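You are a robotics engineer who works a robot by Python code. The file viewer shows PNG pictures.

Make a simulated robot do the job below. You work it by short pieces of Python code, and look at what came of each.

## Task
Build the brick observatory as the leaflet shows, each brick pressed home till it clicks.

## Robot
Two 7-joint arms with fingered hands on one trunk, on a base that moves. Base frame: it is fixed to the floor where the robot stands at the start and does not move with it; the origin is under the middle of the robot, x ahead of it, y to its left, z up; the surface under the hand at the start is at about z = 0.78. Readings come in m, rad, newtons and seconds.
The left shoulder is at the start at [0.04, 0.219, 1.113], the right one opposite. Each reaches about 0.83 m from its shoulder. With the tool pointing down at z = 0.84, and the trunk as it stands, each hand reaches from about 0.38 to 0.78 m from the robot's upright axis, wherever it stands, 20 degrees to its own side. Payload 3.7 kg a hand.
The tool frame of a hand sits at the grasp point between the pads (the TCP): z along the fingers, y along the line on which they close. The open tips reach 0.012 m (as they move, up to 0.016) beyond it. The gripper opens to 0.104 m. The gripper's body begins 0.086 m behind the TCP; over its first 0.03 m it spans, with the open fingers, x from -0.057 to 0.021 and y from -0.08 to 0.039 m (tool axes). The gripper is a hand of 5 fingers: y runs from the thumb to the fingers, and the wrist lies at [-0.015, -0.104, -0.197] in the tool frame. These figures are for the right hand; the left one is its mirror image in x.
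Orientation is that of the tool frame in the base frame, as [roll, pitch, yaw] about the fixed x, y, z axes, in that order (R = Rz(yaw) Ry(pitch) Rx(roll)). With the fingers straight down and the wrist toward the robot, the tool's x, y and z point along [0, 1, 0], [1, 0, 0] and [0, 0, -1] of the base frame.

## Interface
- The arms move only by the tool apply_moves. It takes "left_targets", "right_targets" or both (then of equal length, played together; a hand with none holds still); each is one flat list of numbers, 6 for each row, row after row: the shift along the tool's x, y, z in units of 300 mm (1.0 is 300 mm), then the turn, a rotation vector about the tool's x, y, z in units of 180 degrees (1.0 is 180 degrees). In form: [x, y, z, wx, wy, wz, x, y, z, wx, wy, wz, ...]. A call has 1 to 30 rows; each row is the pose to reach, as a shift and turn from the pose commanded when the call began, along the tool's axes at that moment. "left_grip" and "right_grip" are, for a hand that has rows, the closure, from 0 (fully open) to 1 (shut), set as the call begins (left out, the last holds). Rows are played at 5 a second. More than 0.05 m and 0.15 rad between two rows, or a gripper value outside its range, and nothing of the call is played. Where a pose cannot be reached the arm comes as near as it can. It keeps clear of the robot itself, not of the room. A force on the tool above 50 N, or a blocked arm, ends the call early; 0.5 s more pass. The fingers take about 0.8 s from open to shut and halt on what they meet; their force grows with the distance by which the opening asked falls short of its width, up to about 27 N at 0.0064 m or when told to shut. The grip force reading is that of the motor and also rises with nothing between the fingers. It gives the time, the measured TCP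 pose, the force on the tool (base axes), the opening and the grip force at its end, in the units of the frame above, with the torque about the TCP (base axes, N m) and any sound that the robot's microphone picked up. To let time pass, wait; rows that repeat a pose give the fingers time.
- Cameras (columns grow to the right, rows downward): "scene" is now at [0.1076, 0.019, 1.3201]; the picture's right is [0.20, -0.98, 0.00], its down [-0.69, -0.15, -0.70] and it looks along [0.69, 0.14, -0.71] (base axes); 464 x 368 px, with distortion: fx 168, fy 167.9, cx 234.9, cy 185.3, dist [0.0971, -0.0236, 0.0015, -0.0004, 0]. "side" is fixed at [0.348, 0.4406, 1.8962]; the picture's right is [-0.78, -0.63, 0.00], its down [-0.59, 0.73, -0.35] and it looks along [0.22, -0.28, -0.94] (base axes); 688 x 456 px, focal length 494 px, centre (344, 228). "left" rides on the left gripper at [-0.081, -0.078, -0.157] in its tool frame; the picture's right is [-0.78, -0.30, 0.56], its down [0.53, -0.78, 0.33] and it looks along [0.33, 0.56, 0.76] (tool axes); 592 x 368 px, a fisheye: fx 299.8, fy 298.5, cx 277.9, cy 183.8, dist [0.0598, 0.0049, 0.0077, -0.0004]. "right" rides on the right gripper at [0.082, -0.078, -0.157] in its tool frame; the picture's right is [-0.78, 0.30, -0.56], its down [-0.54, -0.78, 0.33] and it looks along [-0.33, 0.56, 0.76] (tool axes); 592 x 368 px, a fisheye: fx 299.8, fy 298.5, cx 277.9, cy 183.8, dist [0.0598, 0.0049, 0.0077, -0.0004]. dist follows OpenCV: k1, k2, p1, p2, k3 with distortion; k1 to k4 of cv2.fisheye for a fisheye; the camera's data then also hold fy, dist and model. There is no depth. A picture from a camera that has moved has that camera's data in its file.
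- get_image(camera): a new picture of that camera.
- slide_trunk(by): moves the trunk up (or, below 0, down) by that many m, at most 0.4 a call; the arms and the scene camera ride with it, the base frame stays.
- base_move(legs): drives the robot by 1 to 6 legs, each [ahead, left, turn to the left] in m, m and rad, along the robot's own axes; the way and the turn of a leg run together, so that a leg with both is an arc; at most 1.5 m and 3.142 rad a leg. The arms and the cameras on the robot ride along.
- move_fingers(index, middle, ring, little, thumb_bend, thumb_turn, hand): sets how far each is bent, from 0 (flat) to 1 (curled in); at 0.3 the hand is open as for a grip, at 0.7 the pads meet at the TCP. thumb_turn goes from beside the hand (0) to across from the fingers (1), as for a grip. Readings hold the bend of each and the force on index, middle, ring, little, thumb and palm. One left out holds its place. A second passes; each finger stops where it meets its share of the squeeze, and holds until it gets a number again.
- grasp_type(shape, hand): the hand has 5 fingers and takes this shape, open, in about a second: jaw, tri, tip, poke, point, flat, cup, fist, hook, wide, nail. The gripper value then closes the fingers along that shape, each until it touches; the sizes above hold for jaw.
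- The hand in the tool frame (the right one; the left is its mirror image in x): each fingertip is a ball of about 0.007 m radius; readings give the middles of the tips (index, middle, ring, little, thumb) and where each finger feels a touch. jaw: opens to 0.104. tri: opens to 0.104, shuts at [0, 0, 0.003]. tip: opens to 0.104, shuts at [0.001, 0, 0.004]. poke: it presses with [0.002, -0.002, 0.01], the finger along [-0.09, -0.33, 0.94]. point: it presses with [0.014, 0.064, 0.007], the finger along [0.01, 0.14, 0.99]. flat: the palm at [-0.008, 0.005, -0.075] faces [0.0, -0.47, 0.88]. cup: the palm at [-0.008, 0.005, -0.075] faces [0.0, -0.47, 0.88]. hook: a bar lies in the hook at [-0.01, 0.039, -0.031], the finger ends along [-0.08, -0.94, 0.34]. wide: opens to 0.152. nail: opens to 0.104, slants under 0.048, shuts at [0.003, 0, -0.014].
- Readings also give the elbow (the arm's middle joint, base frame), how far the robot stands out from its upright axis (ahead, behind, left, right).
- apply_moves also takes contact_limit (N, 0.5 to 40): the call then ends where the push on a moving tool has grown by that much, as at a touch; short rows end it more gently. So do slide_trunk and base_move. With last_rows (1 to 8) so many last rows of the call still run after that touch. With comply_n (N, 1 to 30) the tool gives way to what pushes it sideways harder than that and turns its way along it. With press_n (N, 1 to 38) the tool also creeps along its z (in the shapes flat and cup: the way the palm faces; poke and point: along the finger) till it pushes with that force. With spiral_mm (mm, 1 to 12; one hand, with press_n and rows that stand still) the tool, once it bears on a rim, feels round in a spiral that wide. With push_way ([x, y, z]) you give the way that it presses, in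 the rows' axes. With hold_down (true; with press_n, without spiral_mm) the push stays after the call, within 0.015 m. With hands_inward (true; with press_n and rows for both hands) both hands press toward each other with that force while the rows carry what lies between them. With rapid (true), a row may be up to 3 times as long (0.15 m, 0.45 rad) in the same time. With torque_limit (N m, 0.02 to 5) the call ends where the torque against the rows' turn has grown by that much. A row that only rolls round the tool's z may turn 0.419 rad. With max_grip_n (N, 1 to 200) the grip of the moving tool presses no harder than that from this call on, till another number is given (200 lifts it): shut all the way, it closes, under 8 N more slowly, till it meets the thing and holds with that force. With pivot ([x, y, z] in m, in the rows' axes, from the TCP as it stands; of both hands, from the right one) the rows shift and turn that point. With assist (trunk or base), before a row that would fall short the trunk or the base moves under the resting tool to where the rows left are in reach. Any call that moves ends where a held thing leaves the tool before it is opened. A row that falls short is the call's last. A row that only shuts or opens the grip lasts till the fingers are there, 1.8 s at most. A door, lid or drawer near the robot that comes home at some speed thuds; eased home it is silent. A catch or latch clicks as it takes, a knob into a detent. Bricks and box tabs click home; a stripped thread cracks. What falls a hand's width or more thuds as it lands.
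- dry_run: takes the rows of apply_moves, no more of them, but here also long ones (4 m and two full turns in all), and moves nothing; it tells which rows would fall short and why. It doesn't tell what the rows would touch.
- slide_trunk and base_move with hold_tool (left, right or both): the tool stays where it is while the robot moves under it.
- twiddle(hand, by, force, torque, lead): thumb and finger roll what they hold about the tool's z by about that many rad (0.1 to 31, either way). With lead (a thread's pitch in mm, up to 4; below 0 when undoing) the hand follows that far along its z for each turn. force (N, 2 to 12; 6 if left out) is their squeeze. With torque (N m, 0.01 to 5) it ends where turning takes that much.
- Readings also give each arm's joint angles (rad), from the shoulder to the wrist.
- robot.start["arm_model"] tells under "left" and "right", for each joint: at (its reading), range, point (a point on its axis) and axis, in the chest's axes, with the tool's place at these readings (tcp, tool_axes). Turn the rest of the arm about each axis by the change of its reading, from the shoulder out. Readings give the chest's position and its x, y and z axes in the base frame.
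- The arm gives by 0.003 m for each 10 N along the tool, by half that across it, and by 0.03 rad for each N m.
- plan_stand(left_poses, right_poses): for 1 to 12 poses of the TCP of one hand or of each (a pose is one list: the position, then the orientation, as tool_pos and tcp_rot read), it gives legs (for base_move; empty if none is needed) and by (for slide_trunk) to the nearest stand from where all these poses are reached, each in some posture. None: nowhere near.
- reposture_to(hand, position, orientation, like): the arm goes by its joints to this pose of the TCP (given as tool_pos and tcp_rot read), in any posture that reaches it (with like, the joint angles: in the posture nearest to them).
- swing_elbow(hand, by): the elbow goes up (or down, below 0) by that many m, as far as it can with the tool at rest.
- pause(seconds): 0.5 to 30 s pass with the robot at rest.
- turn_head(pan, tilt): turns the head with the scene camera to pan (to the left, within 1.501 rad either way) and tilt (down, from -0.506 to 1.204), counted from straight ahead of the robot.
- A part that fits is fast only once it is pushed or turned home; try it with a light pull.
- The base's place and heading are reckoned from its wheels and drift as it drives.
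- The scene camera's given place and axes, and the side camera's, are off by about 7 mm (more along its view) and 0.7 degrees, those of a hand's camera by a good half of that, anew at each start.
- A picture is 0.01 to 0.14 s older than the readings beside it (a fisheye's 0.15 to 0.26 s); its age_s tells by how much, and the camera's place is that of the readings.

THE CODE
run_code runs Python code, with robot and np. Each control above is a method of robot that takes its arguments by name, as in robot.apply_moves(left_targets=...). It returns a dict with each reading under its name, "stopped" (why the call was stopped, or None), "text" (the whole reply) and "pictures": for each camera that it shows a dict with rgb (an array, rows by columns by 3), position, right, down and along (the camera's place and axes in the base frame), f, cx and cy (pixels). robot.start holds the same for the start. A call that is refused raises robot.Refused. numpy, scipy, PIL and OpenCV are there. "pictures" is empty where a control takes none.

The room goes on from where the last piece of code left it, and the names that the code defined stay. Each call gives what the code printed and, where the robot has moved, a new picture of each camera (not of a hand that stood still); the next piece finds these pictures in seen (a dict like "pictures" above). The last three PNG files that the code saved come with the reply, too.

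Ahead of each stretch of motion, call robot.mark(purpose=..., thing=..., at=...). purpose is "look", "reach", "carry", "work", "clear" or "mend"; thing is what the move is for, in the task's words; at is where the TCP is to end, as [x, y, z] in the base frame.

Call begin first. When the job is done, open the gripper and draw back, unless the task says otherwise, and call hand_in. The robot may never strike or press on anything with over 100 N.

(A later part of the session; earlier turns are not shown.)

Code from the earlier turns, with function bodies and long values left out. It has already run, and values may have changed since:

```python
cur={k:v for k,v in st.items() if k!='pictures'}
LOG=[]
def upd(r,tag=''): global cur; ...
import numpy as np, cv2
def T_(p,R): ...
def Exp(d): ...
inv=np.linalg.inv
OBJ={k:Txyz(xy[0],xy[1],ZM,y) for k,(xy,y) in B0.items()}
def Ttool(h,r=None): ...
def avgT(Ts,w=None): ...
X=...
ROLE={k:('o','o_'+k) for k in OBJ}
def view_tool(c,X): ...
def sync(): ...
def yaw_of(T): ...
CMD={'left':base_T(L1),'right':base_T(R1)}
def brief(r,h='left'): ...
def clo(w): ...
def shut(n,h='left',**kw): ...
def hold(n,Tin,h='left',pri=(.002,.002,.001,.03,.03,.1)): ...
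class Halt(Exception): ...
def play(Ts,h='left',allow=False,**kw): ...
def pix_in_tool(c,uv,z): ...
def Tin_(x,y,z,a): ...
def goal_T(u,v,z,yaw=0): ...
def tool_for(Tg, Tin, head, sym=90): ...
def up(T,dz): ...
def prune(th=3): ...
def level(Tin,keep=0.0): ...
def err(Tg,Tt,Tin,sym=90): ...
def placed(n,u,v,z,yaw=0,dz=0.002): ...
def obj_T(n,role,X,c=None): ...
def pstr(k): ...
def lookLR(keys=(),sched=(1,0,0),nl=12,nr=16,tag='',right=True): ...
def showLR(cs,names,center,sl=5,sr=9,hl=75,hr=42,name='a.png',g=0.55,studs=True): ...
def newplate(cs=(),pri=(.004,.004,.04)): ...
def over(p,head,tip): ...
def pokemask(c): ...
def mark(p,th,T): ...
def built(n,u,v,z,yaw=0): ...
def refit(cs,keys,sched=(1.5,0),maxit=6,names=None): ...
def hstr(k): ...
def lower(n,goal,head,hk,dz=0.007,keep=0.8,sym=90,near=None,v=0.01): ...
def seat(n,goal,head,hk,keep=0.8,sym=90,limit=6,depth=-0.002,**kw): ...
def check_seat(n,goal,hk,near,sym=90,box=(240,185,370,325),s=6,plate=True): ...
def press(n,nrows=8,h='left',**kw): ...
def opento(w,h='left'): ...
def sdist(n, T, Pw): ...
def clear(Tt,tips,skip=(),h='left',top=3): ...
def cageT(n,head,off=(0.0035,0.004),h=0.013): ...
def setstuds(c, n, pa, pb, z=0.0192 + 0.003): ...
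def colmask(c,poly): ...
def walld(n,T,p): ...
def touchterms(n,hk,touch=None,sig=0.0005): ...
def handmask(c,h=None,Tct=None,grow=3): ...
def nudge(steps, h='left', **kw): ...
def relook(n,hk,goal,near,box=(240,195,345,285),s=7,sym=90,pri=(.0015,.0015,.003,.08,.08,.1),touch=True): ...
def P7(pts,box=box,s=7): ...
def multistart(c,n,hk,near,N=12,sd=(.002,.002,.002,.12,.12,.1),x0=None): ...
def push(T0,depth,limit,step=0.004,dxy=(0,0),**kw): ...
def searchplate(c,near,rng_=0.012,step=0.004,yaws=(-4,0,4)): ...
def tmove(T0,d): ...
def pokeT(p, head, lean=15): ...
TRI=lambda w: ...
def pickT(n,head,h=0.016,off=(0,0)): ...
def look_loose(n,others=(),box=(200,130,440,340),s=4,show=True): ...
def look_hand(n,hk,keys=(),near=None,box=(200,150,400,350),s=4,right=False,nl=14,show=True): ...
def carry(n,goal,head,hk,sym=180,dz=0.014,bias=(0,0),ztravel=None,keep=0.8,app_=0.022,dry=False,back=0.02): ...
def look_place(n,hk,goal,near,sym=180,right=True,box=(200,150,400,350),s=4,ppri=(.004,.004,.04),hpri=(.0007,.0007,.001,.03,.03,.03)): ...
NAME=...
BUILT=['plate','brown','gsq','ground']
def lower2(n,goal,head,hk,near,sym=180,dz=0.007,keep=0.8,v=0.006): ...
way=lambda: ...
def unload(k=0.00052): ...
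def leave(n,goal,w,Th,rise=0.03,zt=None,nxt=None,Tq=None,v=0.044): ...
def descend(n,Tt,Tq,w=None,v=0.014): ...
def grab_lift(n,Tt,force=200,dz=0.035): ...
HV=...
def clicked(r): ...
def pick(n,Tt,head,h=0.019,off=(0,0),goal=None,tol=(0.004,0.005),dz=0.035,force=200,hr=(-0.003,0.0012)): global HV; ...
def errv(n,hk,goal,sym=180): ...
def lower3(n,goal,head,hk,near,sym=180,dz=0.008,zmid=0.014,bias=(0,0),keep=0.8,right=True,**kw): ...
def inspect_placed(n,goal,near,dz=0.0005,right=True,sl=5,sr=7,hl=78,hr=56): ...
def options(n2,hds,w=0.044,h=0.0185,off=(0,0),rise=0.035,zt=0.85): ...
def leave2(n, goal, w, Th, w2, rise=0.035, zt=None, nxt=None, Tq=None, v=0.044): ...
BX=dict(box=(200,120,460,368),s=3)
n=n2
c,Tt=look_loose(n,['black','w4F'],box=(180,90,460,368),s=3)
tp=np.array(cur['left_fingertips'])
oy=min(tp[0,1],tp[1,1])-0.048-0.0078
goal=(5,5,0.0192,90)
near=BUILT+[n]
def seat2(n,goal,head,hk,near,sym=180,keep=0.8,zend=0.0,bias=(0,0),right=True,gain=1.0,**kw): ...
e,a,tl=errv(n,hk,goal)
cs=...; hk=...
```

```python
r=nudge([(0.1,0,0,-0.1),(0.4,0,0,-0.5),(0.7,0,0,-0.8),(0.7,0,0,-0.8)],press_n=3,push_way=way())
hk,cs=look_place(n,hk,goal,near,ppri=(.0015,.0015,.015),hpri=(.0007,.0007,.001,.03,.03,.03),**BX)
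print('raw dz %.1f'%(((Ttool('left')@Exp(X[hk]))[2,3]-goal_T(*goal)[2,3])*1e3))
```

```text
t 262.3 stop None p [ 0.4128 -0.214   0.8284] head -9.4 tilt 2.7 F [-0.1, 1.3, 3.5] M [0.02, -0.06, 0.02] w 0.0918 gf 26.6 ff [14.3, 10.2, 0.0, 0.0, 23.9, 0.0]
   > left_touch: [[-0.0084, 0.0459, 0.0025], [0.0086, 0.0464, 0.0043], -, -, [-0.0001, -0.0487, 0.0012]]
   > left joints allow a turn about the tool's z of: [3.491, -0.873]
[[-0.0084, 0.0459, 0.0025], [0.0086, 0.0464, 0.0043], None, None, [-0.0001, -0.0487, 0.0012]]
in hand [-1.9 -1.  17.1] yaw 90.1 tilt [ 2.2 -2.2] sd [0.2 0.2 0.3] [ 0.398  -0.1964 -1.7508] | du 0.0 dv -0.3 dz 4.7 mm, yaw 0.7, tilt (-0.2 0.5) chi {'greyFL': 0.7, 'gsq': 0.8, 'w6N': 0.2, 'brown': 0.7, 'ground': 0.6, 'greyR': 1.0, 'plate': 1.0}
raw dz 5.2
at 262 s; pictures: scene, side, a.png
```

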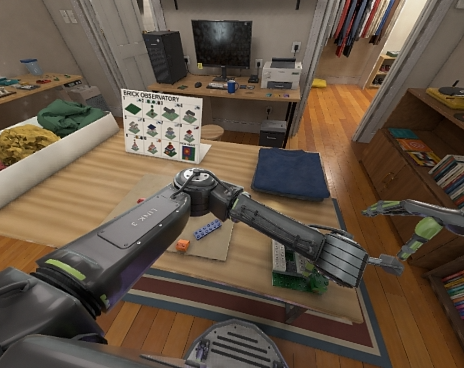

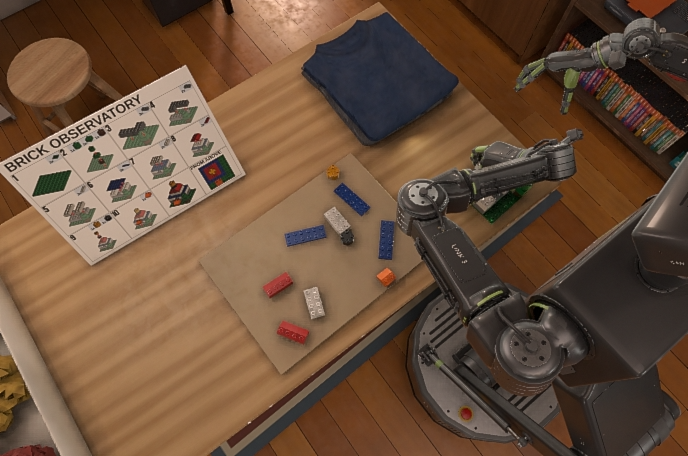

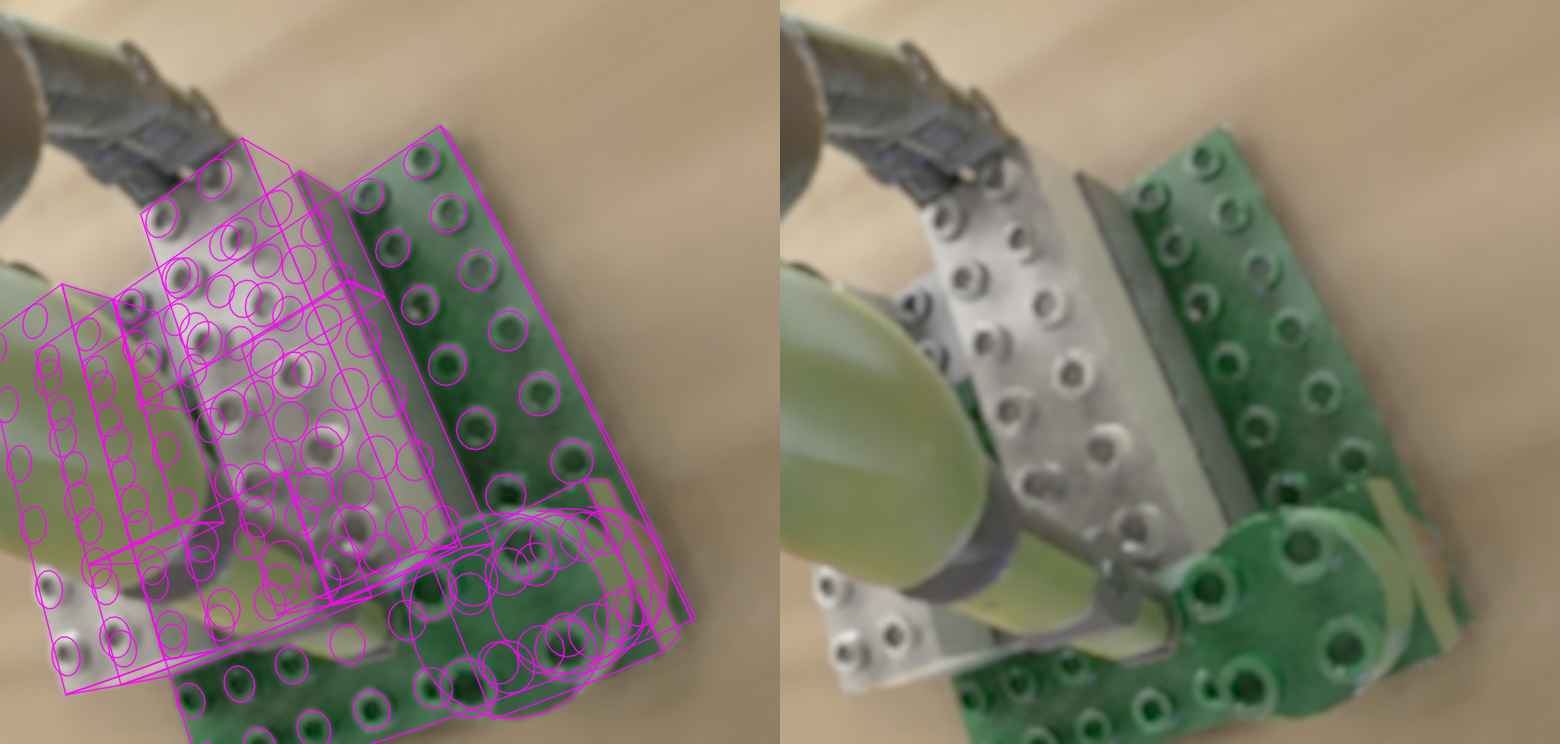

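```python
r=nudge([(0,0.1,0,-0.3),(-0.2,0.3,0,-0.8),(-0.4,0.5,0,-1.3),(-0.4,0.5,0,-1.3)],press_n=2,push_way=way())
hk,cs=look_place(n,hk,goal,near,ppri=(.0015,.0015,.015),hpri=(.0007,.0007,.001,.03,.03,.03),**BX)
print('raw dz %.1f'%(((Ttool('left')@Exp(X[hk]))[2,3]-goal_T(*goal)[2,3])*1e3))
showLR(cs,[],goal_T(*goal)[:3,3],sl=5,sr=8,hl=78,hr=49,name='b.png',studs=False)
```

```text
t 263.4 stop None p [ 0.4128 -0.2145  0.8275] head -10.8 tilt 2.8 F [-1.6, -0.1, 2.4] M [0.01, -0.03, 0.03] w 0.0915 gf 27.3 ff [14.0, 9.5, 0.0, 0.0, 24.5, 0.0]
   > left_touch: [[-0.0091, 0.0462, 0.0019], [0.0088, 0.0468, 0.0048], -, -, [-0.0012, -0.05, 0.0007]]
   > left joints allow a turn about the tool's z of: [3.491, -0.873]
[[-0.0091, 0.0462, 0.0019], [0.0088, 0.0468, 0.0048], None, None, [-0.0012, -0.05, 0.0007]]
in hand [-1.6 -1.5 17.7] yaw 90.6 tilt [ 1.2 -2. ] sd [0.3 0.2 0.3] [ 0.3972 -0.1967 -1.7642] | du 0.8 dv 0.2 dz 3.6 mm, yaw -0.4, tilt (-0.1 -0.7) chi {'greyFL': 1.0, 'gsq': 0.6, 'w6N': 0.2, 'brown': 0.5, 'ground': 0.6, 'greyR': 0.8, 'plate': 0.8}
raw dz 3.7
at 263 s; pictures: scene, side, a.png, b.png
```

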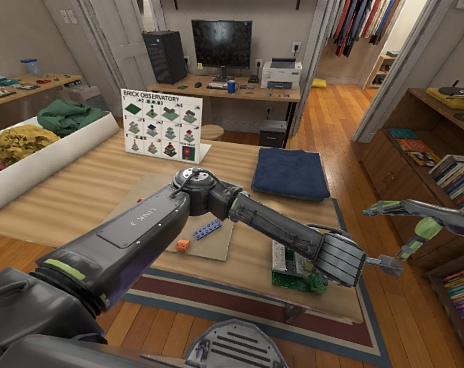

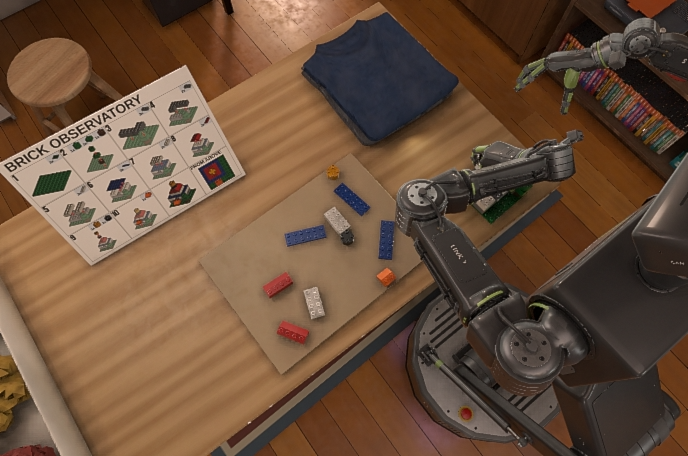

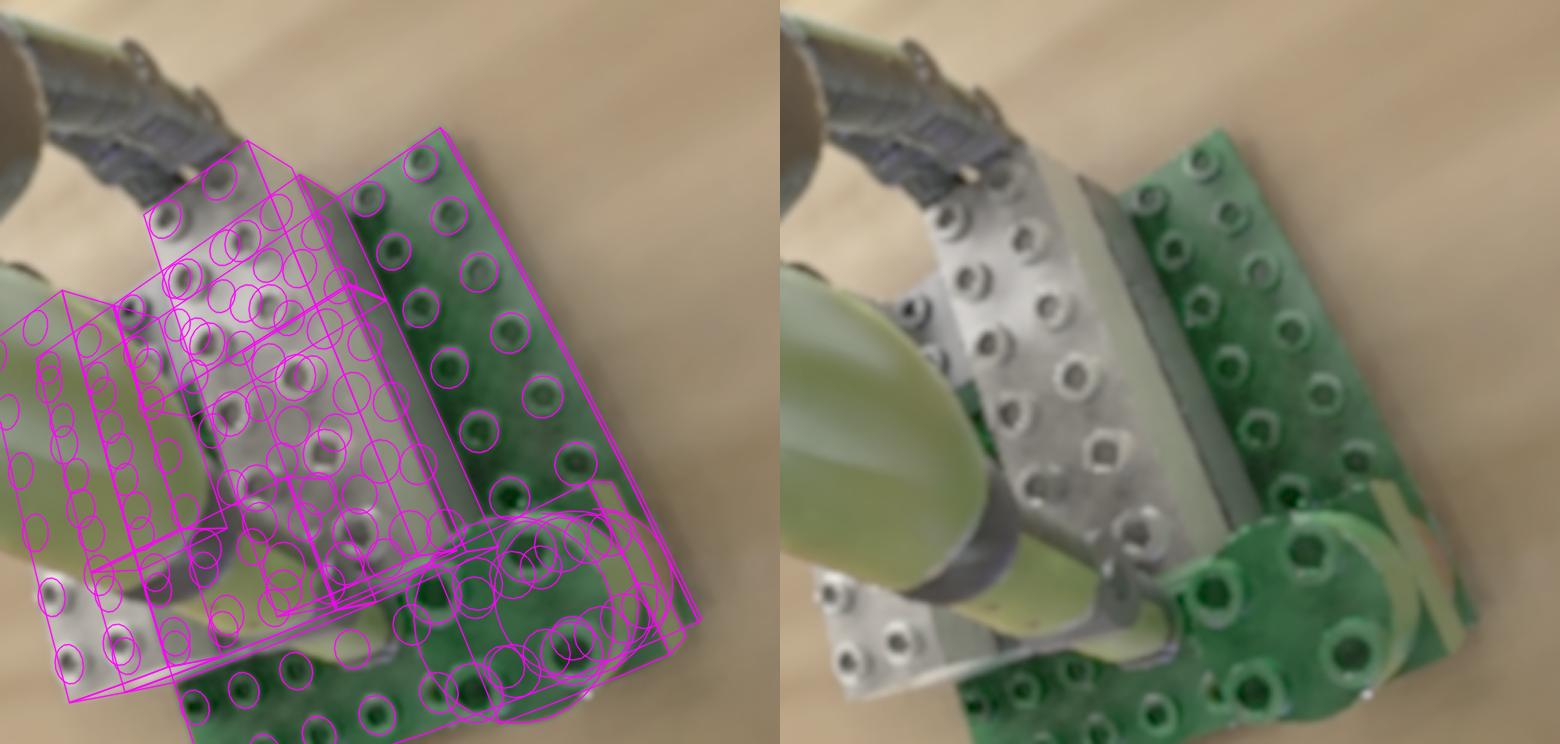

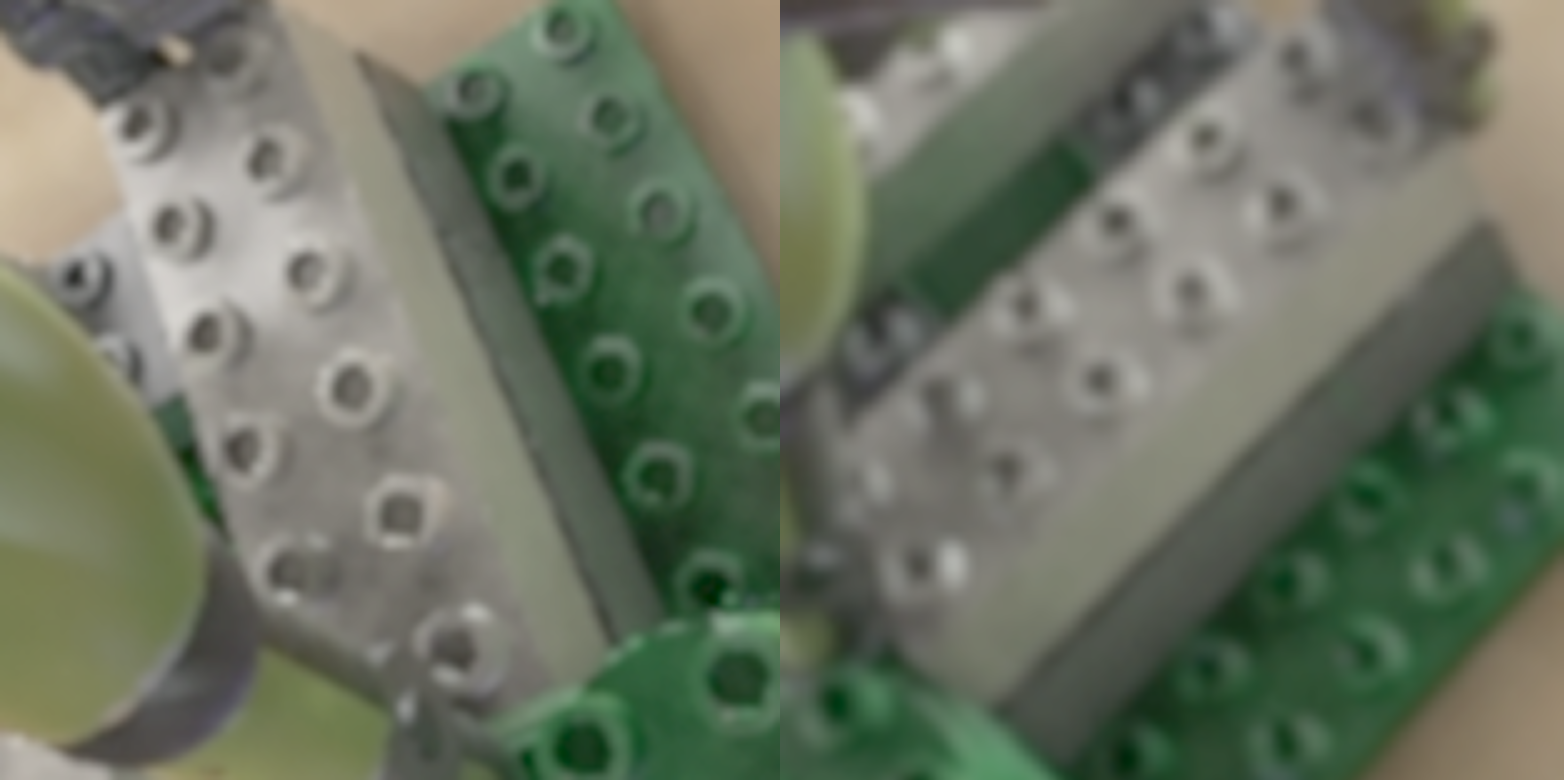

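```python
r=press(38,8); print(r.get('left_touch'),clicked(r))
cs,kq=inspect_placed(n,goal,near)
```

```text
t 265.3 stop None p [ 0.412  -0.2153  0.8169] head -10.7 tilt 2.1 F [-2.0, 1.6, 31.7] M [0.04, 0.06, 0.07] w 0.0898 gf 26.9 ff [13.4, 11.3, 0.0, 0.1, 30.6, 0.0]
   > left_mean force: [-1.41, 1.6, 24.83]
   > left_touch: [[-0.008, 0.0459, 0.0042], [0.0092, 0.0458, 0.0048], -, -, [0.0006, -0.0502, -0.006]]
   > right_mean force: [-0.12, 0.0, -0.19]
   > left joints allow a turn about the tool's z of: [3.316, -0.873]
   > heard: click
[[-0.008, 0.0459, 0.0042], [0.0092, 0.0458, 0.0048], None, None, [0.0006, -0.0502, -0.006]] True
w6N du 0.2 dv -0.3 dz 0.5 mm tilt (-0.1 -0.3) yaw -0.2 sd [0.5 0.5 0.3 0.4 0.4 0.2] [ 0.3976 -0.1978 -1.7646]
at 265 s; pictures: scene, left, side, b.png
```

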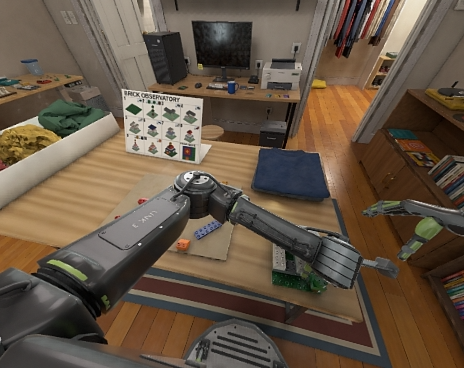

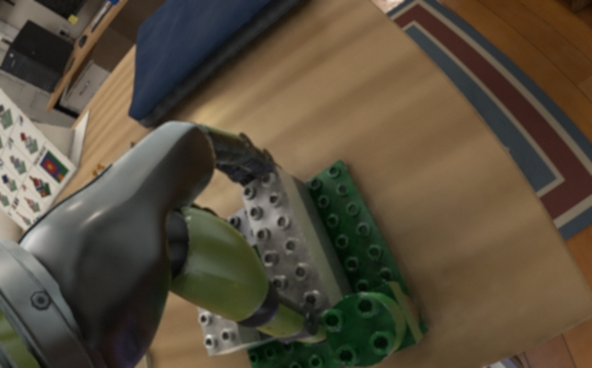

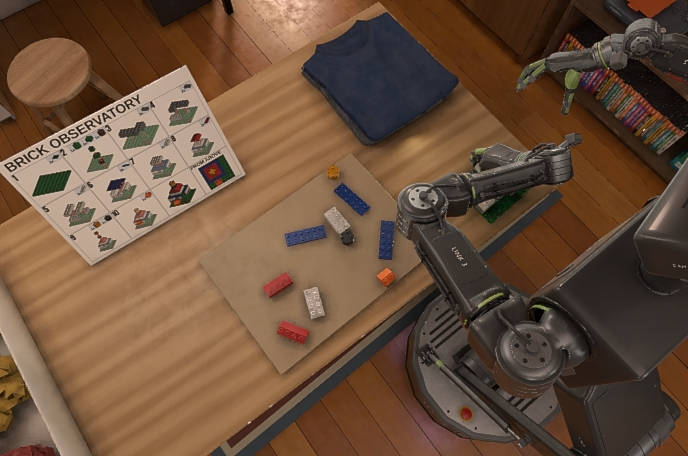

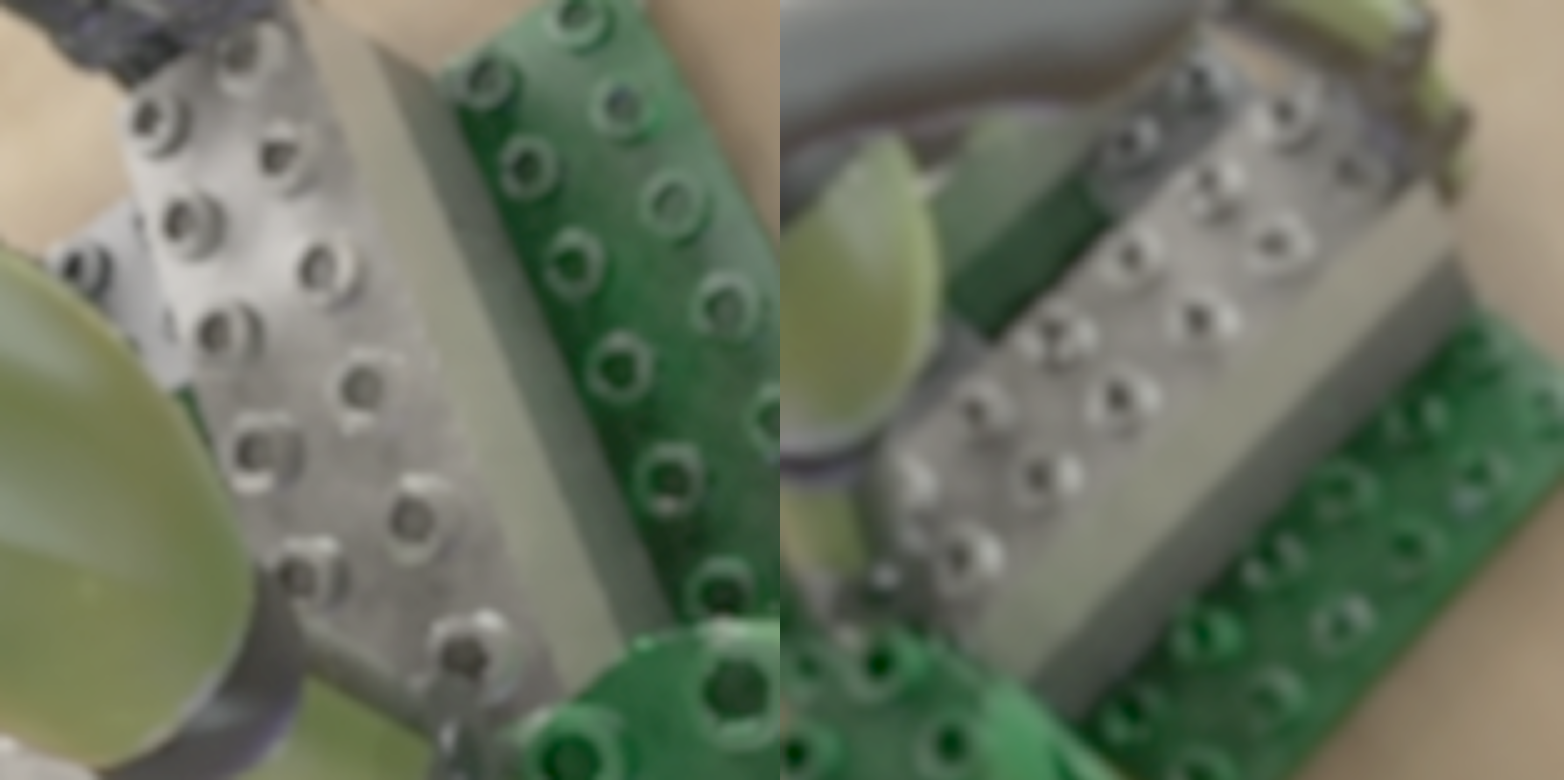

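```python
r=unload()
n2='blue2'; hd=yaw_of(OBJ[n2])-90; Tq=pickT(n2,hd,h=0.0135); print(hd,clear(Tq,TRI(0.044)))
r=leave2(n,goal,0.104,up(Tq,0.030),0.044,rise=0.048,zt=0.868,nxt=n2,Tq=Tq)
n=n2; c,Tt=look_loose(n,['yellow','w4F'],box=(180,130,460,368),s=3)
```

```text
t 266.1 stop None p [ 0.4128 -0.2132  0.8176] head -10.8 tilt 2.6 F [-1.0, -0.3, 1.6] M [0.01, -0.13, 0.0] w 0.0905 gf 26.8 ff [15.1, 11.6, 0.1, 0.1, 27.1, 0.1]
   > left_touch: [[-0.0086, 0.0468, 0.0027], [0.0092, 0.0472, 0.0038], -, -, [-0.0008, -0.0487, -0.004]]
   > left joints allow a turn about the tool's z of: [3.316, -0.873]
-95.53588601361164 [(6.0, 'blue2', [0, -29, 2]), (9.4, 'w4F', [0, -32, -10]), (36.8, 'yellow', [36, 22, -44])]
16 every row is in reach
t 269.3 stop None p [ 0.42   -0.2062  0.8648] head -13.2 tilt 2.8 F [0.5, -0.4, -0.2] M [-0.01, 0.01, -0.02] w 0.1 gf 0.1 ff [0.0, 0.1, 0.0, 0.0, 0.0, 0.1]
   > left joints allow a turn about the tool's z of: [3.491, -1.047]
t 272.4 stop None p [0.6505 0.0393 0.8336] head -95.6 tilt 0.4 F [-0.2, 0.3, -0.6] M [0.02, 0.01, 0.03] w 0.0439 gf 0.0 ff [0.0, 0.2, 0.1, 0.0, 0.0, 0.0]
   > left joints allow a turn about the tool's z of: [2.094, -3.665]
blue2 in tool [-0.0004 -0.0003  0.0429] pos [0.6487 0.0393] yaw -5.4 chi {'blue2': 0.5, 'blue3': 0.5, 'w4F': 0.9, 'black': 0.5}
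at 272 s; pictures: scene, left, side, a.png
```

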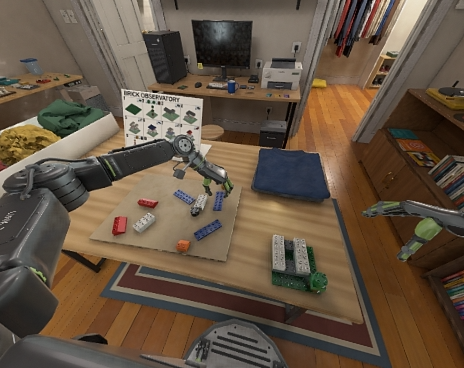

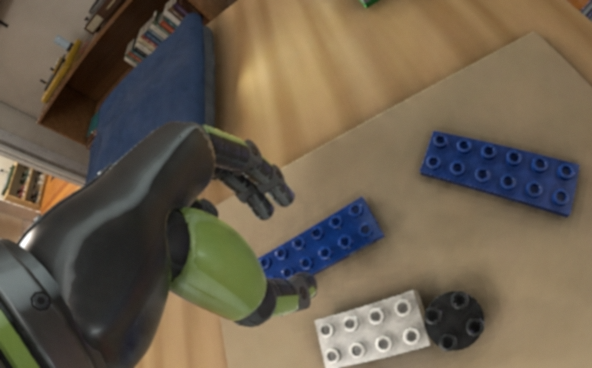

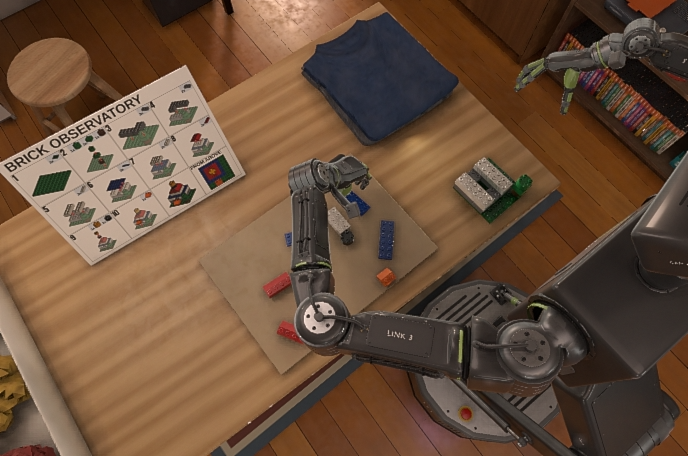

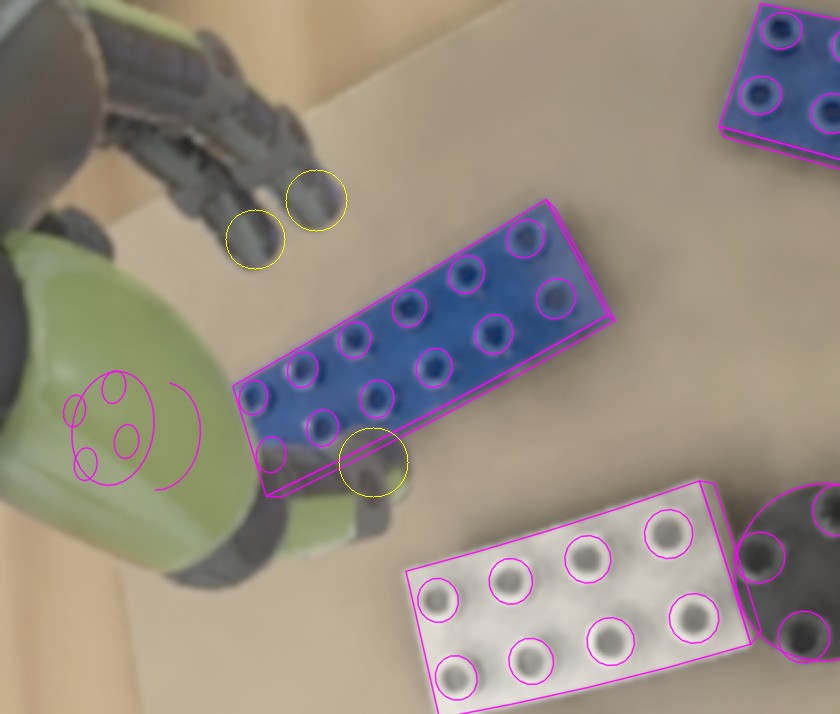

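```python
def tiltx(T,deg,piv=(0,0,0.012)):
    p=T_(piv,np.eye(3)); return T@p@Exp(np.r_[0,0,0,np.radians(deg),0,0])@inv(p)
Tq=tiltx(pickT(n,yaw_of(OBJ[n])-90,h=0.0105),-1.5)
c,Tt=descend(n,Tt,Tq,v=0.011)
print(cur.get('left_touch') if 'left_touch' in LOG[-1][1] else None,(np.array(cur['left_fingertips'])[[0,1,4]]*1e3).round(1).tolist())
```

```text
t 273.6 stop None p [0.6463 0.0398 0.8002] head -95.7 tilt 1.4 F [-0.3, 0.3, 1.9] M [0.06, 0.01, -0.01] w 0.044 gf 0.0 ff [0.0, 0.0, 0.0, 0.0, 2.0, 0.0]
   > left_touch: [-, -, -, -, [-0.004, -0.0337, 0.0117]]
   > left joints allow a turn about the tool's z of: [2.094, -3.665]
blue2 in tool [ 0.0024 -0.0004  0.0133] pos [0.6487 0.0396] yaw -5.3 chi {'blue2': 0.7, 'blue3': 0.8, 'w4F': 0.7, 'black': 0.6}
[None, None, None, None, [-0.004, -0.0337, 0.0117]] [[-8.6, 28.5, 3.5], [9.2, 29.3, 4.0], [0.2, -29.8, 3.8]]
at 274 s; pictures: scene, left, side
```

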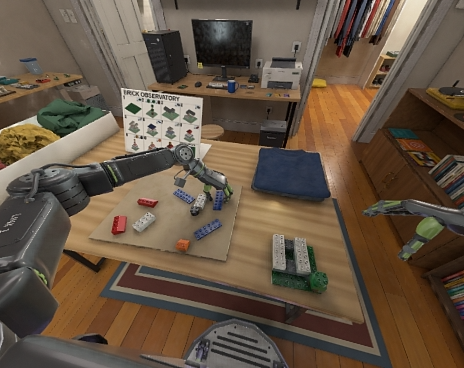

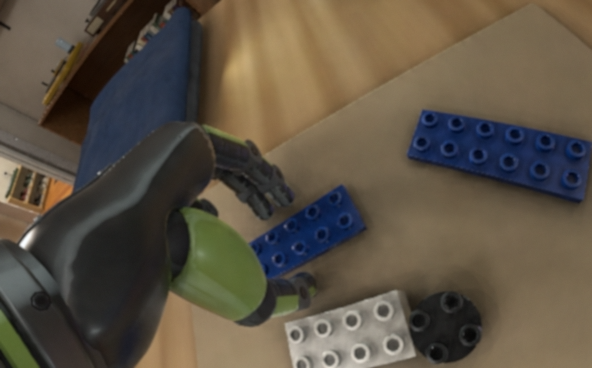

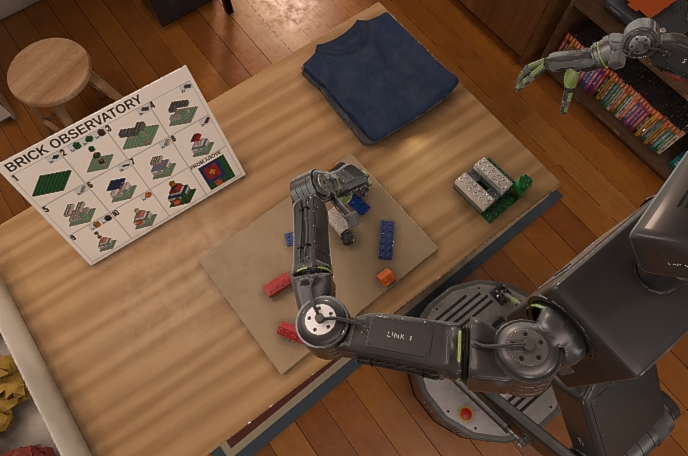

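```python
T0=Ttool('left'); CMD['left']=T0
r=play([tiltx(T0,1.4,(0,-0.03,0.0117))],tag='level',allow=True); print(r.get('left_touch'))
Tin=inv(Ttool('left')@Exp(X['v_%d'%c['id']]))@OBJ[n]
goal=(3,3,0.0384,0); mark('carry',NAME[n],up(goal_T(*goal),0.012))
r=shut(200)
T0=Ttool('left'); CMD['left']=T0
r=play([up(T0,z) for z in (0.003,0.007,0.013,0.02)],tag='lift',allow=True)
hk=hold(n,Tin,pri=(.003,.002,.003,.1,.1,.1)); HV=[]; cs=look_hand(n,hk,box=(200,130,440,350),s=3)
```

```text
t 274.3 stop None p [0.6462 0.0393 0.7999] head -95.7 tilt 0.3 F [0.9, 0.3, 1.9] M [-0.03, 0.04, 0.05] w 0.0441 gf 0.0 ff [1.4, 0.1, 0.1, 0.1, 0.3, 0.0]
   > left_touch: [[-0.0136, 0.0303, 0.0122], -, -, -, -]
   > left joints allow a turn about the tool's z of: [2.094, -3.665]
[[-0.0136, 0.0303, 0.0122], None, None, None, None]
t 275.0 stop None p [0.6469 0.0397 0.8008] head -95.7 tilt 0.4 F [-0.4, 0.4, 2.8] M [0.07, -0.01, -0.01] w 0.03 gf 0.1 ff [0.1, 0.2, 0.0, 0.0, 2.4, 0.1]
   > left_mean force: [0.08, 0.57, 1.84]
   > left_touch: [-, -, -, -, [-0.0042, -0.0265, 0.0122]]
   > right_mean force: [-0.24, 0.14, -0.26]
   > left joints allow a turn about the tool's z of: [2.094, -3.665]
[[-0.0081, 0.0206, 0.0039], [0.0095, 0.0211, 0.0042], [0.0006, -0.0241, 0.0036]] [0.59, 0.6, 0.95, 0.96, 0.58, 1.0]
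t 277.0 stop None p [0.6454 0.0398 0.8191] head -95.7 tilt 0.4 F [-0.2, 0.4, -0.6] M [-0.02, -0.03, -0.01] w 0.0001 gf 26.9 ff [0.0, 0.1, 0.1, 0.1, 0.0, 0.0]
   > left joints allow a turn about the tool's z of: [2.094, -3.665]
in hand [ 4.4 -7.3  8.7] yaw -1.2 tilt [-3.2 21.7] sd [0.5 0.6 1.2] chi {'blue2': 0.5, 'blue3': 0.6, 'w4F': 0.9, 'black': 0.3}
at 277 s; pictures: scene, left, side, a.png
```

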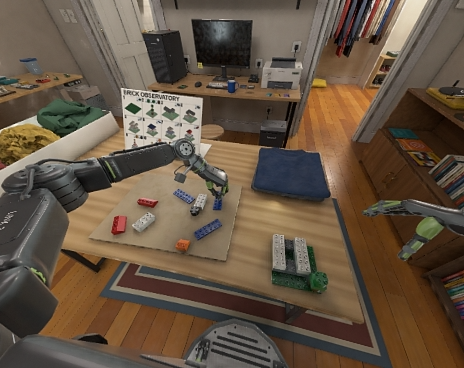

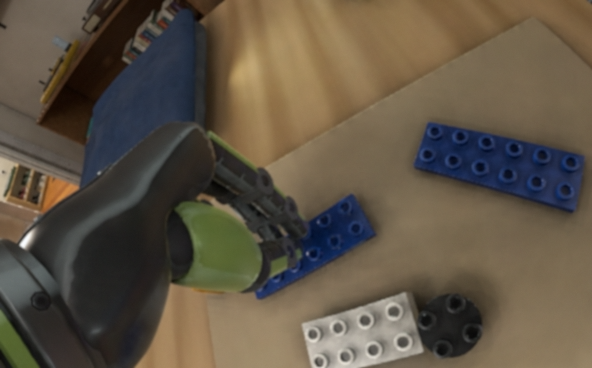

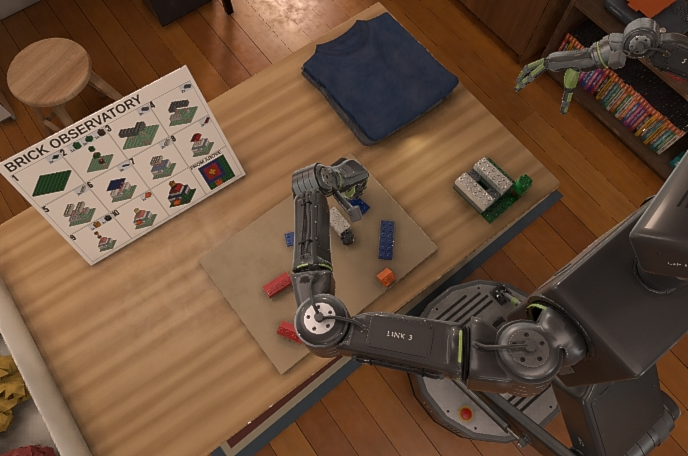

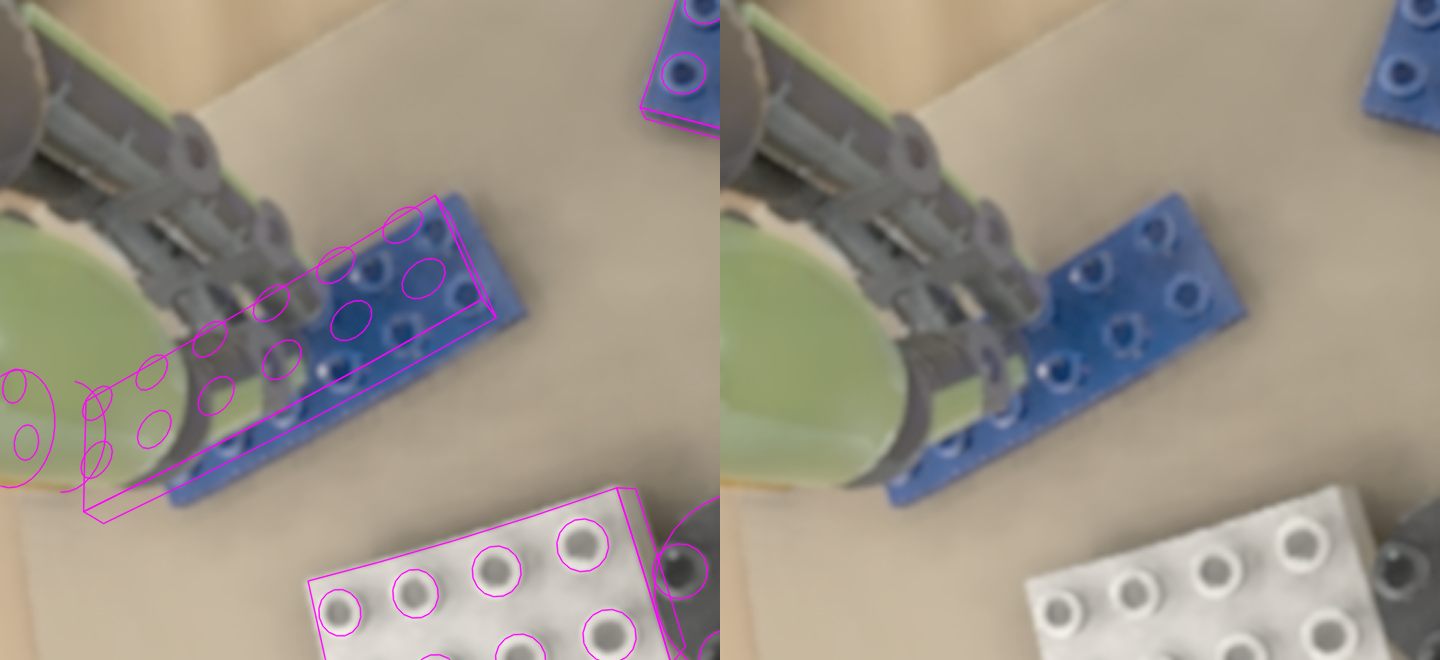

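```python
ROLE[n]=('o',[k for k in X if k.startswith('o_blue2')][-1]); sync()
c,Tt=look_loose(n,show=False)
Tq=pickT(n,yaw_of(OBJ[n])-90,h=0.0112); mark('mend',NAME[n],Tq); CMD['left']=Tt
T1=up(Tq,Tt[2,3]-Tq[2,3])
r=play([avgT([Tt,T1]),T1,up(Tq,0.016),up(Tq,0.011),up(Tq,0.005),Tq],grip=clo(0.043),tag='down',allow=True); print(r.get('left_touch'))
c,Tt=look_loose(n,show=False); Tin=inv(Tt)@OBJ[n]
def shut_wait(nrows=6,h='left',**kw):
    r=upd(robot.apply_moves(**{h+'_targets':[0]*6*nrows,h+'_grip':1.0},**kw),'shut'); brief(r,h); print((np.array(r[h+'_fingertips'])[[0,1,4]]*1e3).round(1).tolist()); return r
r=shut_wait(6,max_grip_n=200)
```

```text
blue2 in tool [ 0.0021 -0.0012  0.0295] pos [0.6492 0.0397] yaw -5.7 chi {'blue2': 1.0, 'blue3': 0.6, 'w4F': 0.9, 'black': 0.3}
t 278.6 stop None p [0.6491 0.0391 0.8026] head -95.8 tilt 0.2 F [-0.1, -0.1, -0.6] M [-0.03, 0.01, 0.01] w 0.0434 gf 0.1 ff [0.0, 0.0, 0.0, 0.0, 0.0, 0.0]
   > left joints allow a turn about the tool's z of: [1.92, -3.665]
None
blue2 in tool [ 0.0001 -0.0012  0.0145] pos [0.6492 0.0407] yaw -4.4 chi {'blue2': 0.7, 'blue3': 0.7, 'w4F': 0.6, 'black': 0.4}
t 280.9 stop None p [0.6495 0.0396 0.8036] head -95.6 tilt 0.1 F [-0.6, -0.2, 4.0] M [0.03, 0.05, 0.07] w 0.02 gf 13.1 ff [5.3, 3.5, 0.0, 0.0, 9.8, 0.0]
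   > left_mean force: [0.01, 0.1, 2.06]
   > left_touch: [[-0.0089, 0.0098, 0.0067], [0.0045, 0.0123, 0.0103], -, -, [0.0031, -0.0193, 0.0102]]
   > right_mean force: [0.03, 0.03, 0.01]
   > left joints allow a turn about the tool's z of: [1.92, -3.665]
[[-8.6, 12.7, 2.7], [8.3, 15.2, 3.2], [-2.0, -18.1, 2.8]]
at 281 s; pictures: scene, left, side
```

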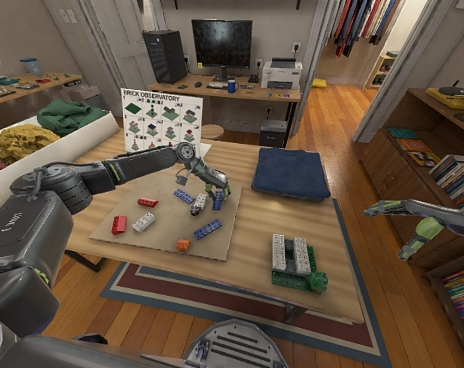

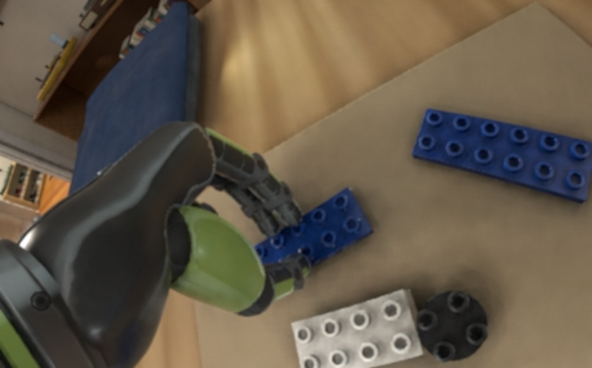

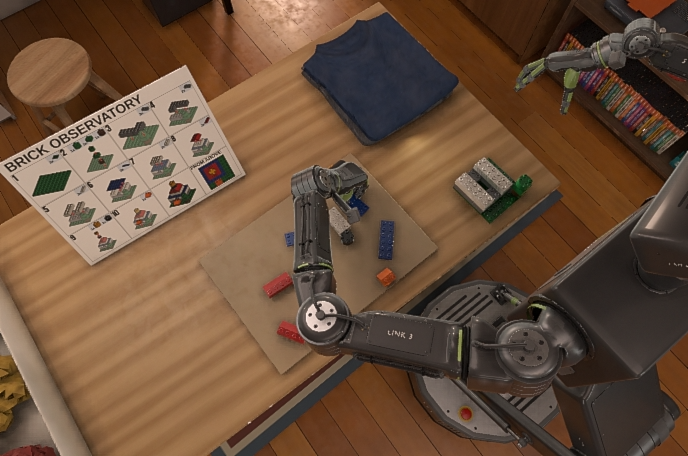

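```python
r=opento(0.041)
r=press(3,3); print(r.get('left_touch') if 'left_touch' in r else None)
r=shut_wait(6,max_grip_n=200,press_n=3,push_way=way())
```

```text
t 282.1 stop None p [0.6482 0.0406 0.8018] head -95.7 tilt 0.2 F [-0.2, 0.0, -0.1] M [0.0, 0.02, 0.0] w 0.0422 gf 0.0 ff [0.1, 0.0, 0.1, 0.1, 0.1, 0.0]
   > left_mean force: [-0.17, -0.15, 1.75]
   > right_mean force: [-0.06, 0.06, 0.23]
   > left joints allow a turn about the tool's z of: [1.92, -3.665]
t 283.0 stop None p [0.6491 0.0395 0.8003] head -95.7 tilt 0.1 F [-0.5, 0.8, 3.1] M [-0.08, 0.07, 0.03] w 0.042 gf 0.1 ff [2.6, 0.2, 0.1, 0.1, 0.2, 0.1]
   > left_mean force: [-0.1, 0.09, 1.09]
   > left_touch: [[-0.0124, 0.0289, 0.012], -, -, -, -]
   > right_mean force: [0.27, 0.44, 0.13]
   > left joints allow a turn about the tool's z of: [1.92, -3.665]
[[-0.0124, 0.0289, 0.012], None, None, None, None]
t 284.7 stop None p [0.6497 0.0385 0.8013] head -95.7 tilt 0.1 F [-0.3, -0.1, 4.0] M [0.02, 0.01, 0.02] w 0.0249 gf 5.1 ff [3.1, 2.5, 0.0, 0.0, 4.9, 0.0]
   > left_mean force: [-0.04, -0.72, 4.06]
   > left_touch: [[-0.0086, 0.0143, 0.0066], [0.0089, 0.0147, 0.0071], -, -, [-0.0002, -0.0171, 0.0071]]
   > right_mean force: [0.03, 0.03, 0.08]
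   > left joints allow a turn about the tool's z of: [1.92, -3.665]
[[-9.2, 18.8, 3.9], [8.5, 17.7, 4.0], [0.4, -20.8, 3.0]]
at 285 s; pictures: scene, left, side
```

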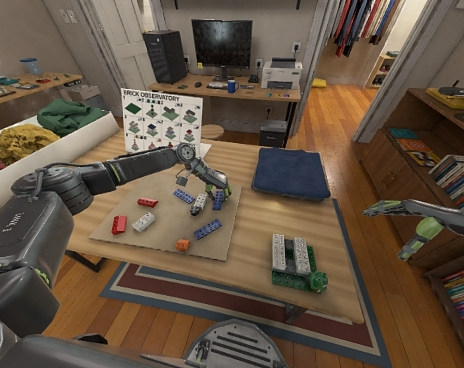

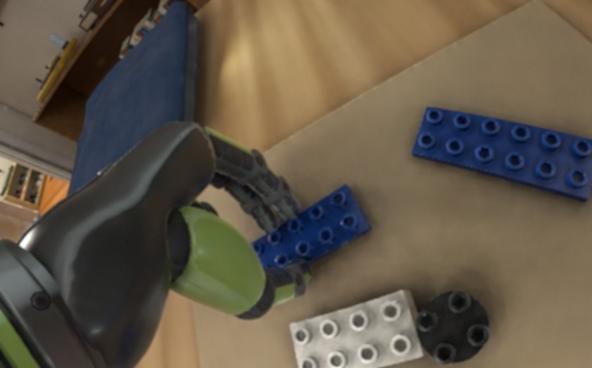

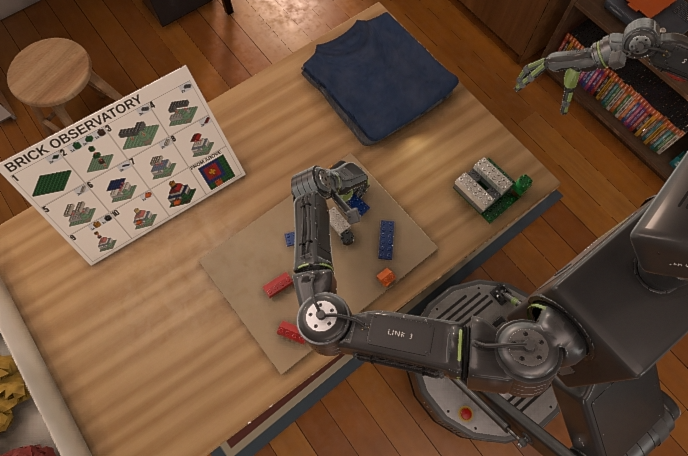

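```python
c,Tt=look_loose(n,show=False); Tin=inv(Tt)@OBJ[n]
mark('carry',NAME[n],up(goal_T(*goal),0.012))
T0=Ttool('left'); CMD['left']=up(T0,-0.002)
r=play([up(T0,z) for z in (-0.0005,0.002,0.005,0.009,0.014)],tag='lift',allow=True)
hk=hold(n,Tin,pri=(.003,.002,.003,.1,.1,.1)); HV=[]
if 'left_touch' not in r: cur['left_touch']=None
cs=look_hand(n,hk,box=(200,130,440,350),s=3)
```

```text
blue2 in tool [-0.0001 -0.0021  0.0121] pos [0.6492 0.0404] yaw -5.6 chi {'blue2': 0.6, 'blue3': 0.8, 'w4F': 0.7, 'black': 0.4}
t 286.4 stop stopped in row 5 (left hand): the held thing left the tool; the commanded pose is now the measured one p [0.6512 0.0377 0.8135] head -95.8 tilt 0.2 F [1.0, 0.4, 1.0] M [-0.02, -0.03, 0.03] w 0.005 gf 0.0 ff [0.1, 0.0, 0.1, 0.0, 0.1, 0.0]
   > left joints allow a turn about the tool's z of: [1.92, -3.665]
   > stopped in row 5 (left hand): the held thing left the tool; the commanded pose is now the measured one
in hand [ 3.  -2.3 17.1] yaw 0.9 tilt [-2.2 18. ] sd [0.6 0.8 1.4] chi {'blue2': 0.4, 'blue3': 0.4, 'w4F': 0.7, 'black': 0.4}
at 286 s; pictures: scene, left, side, a.png
```

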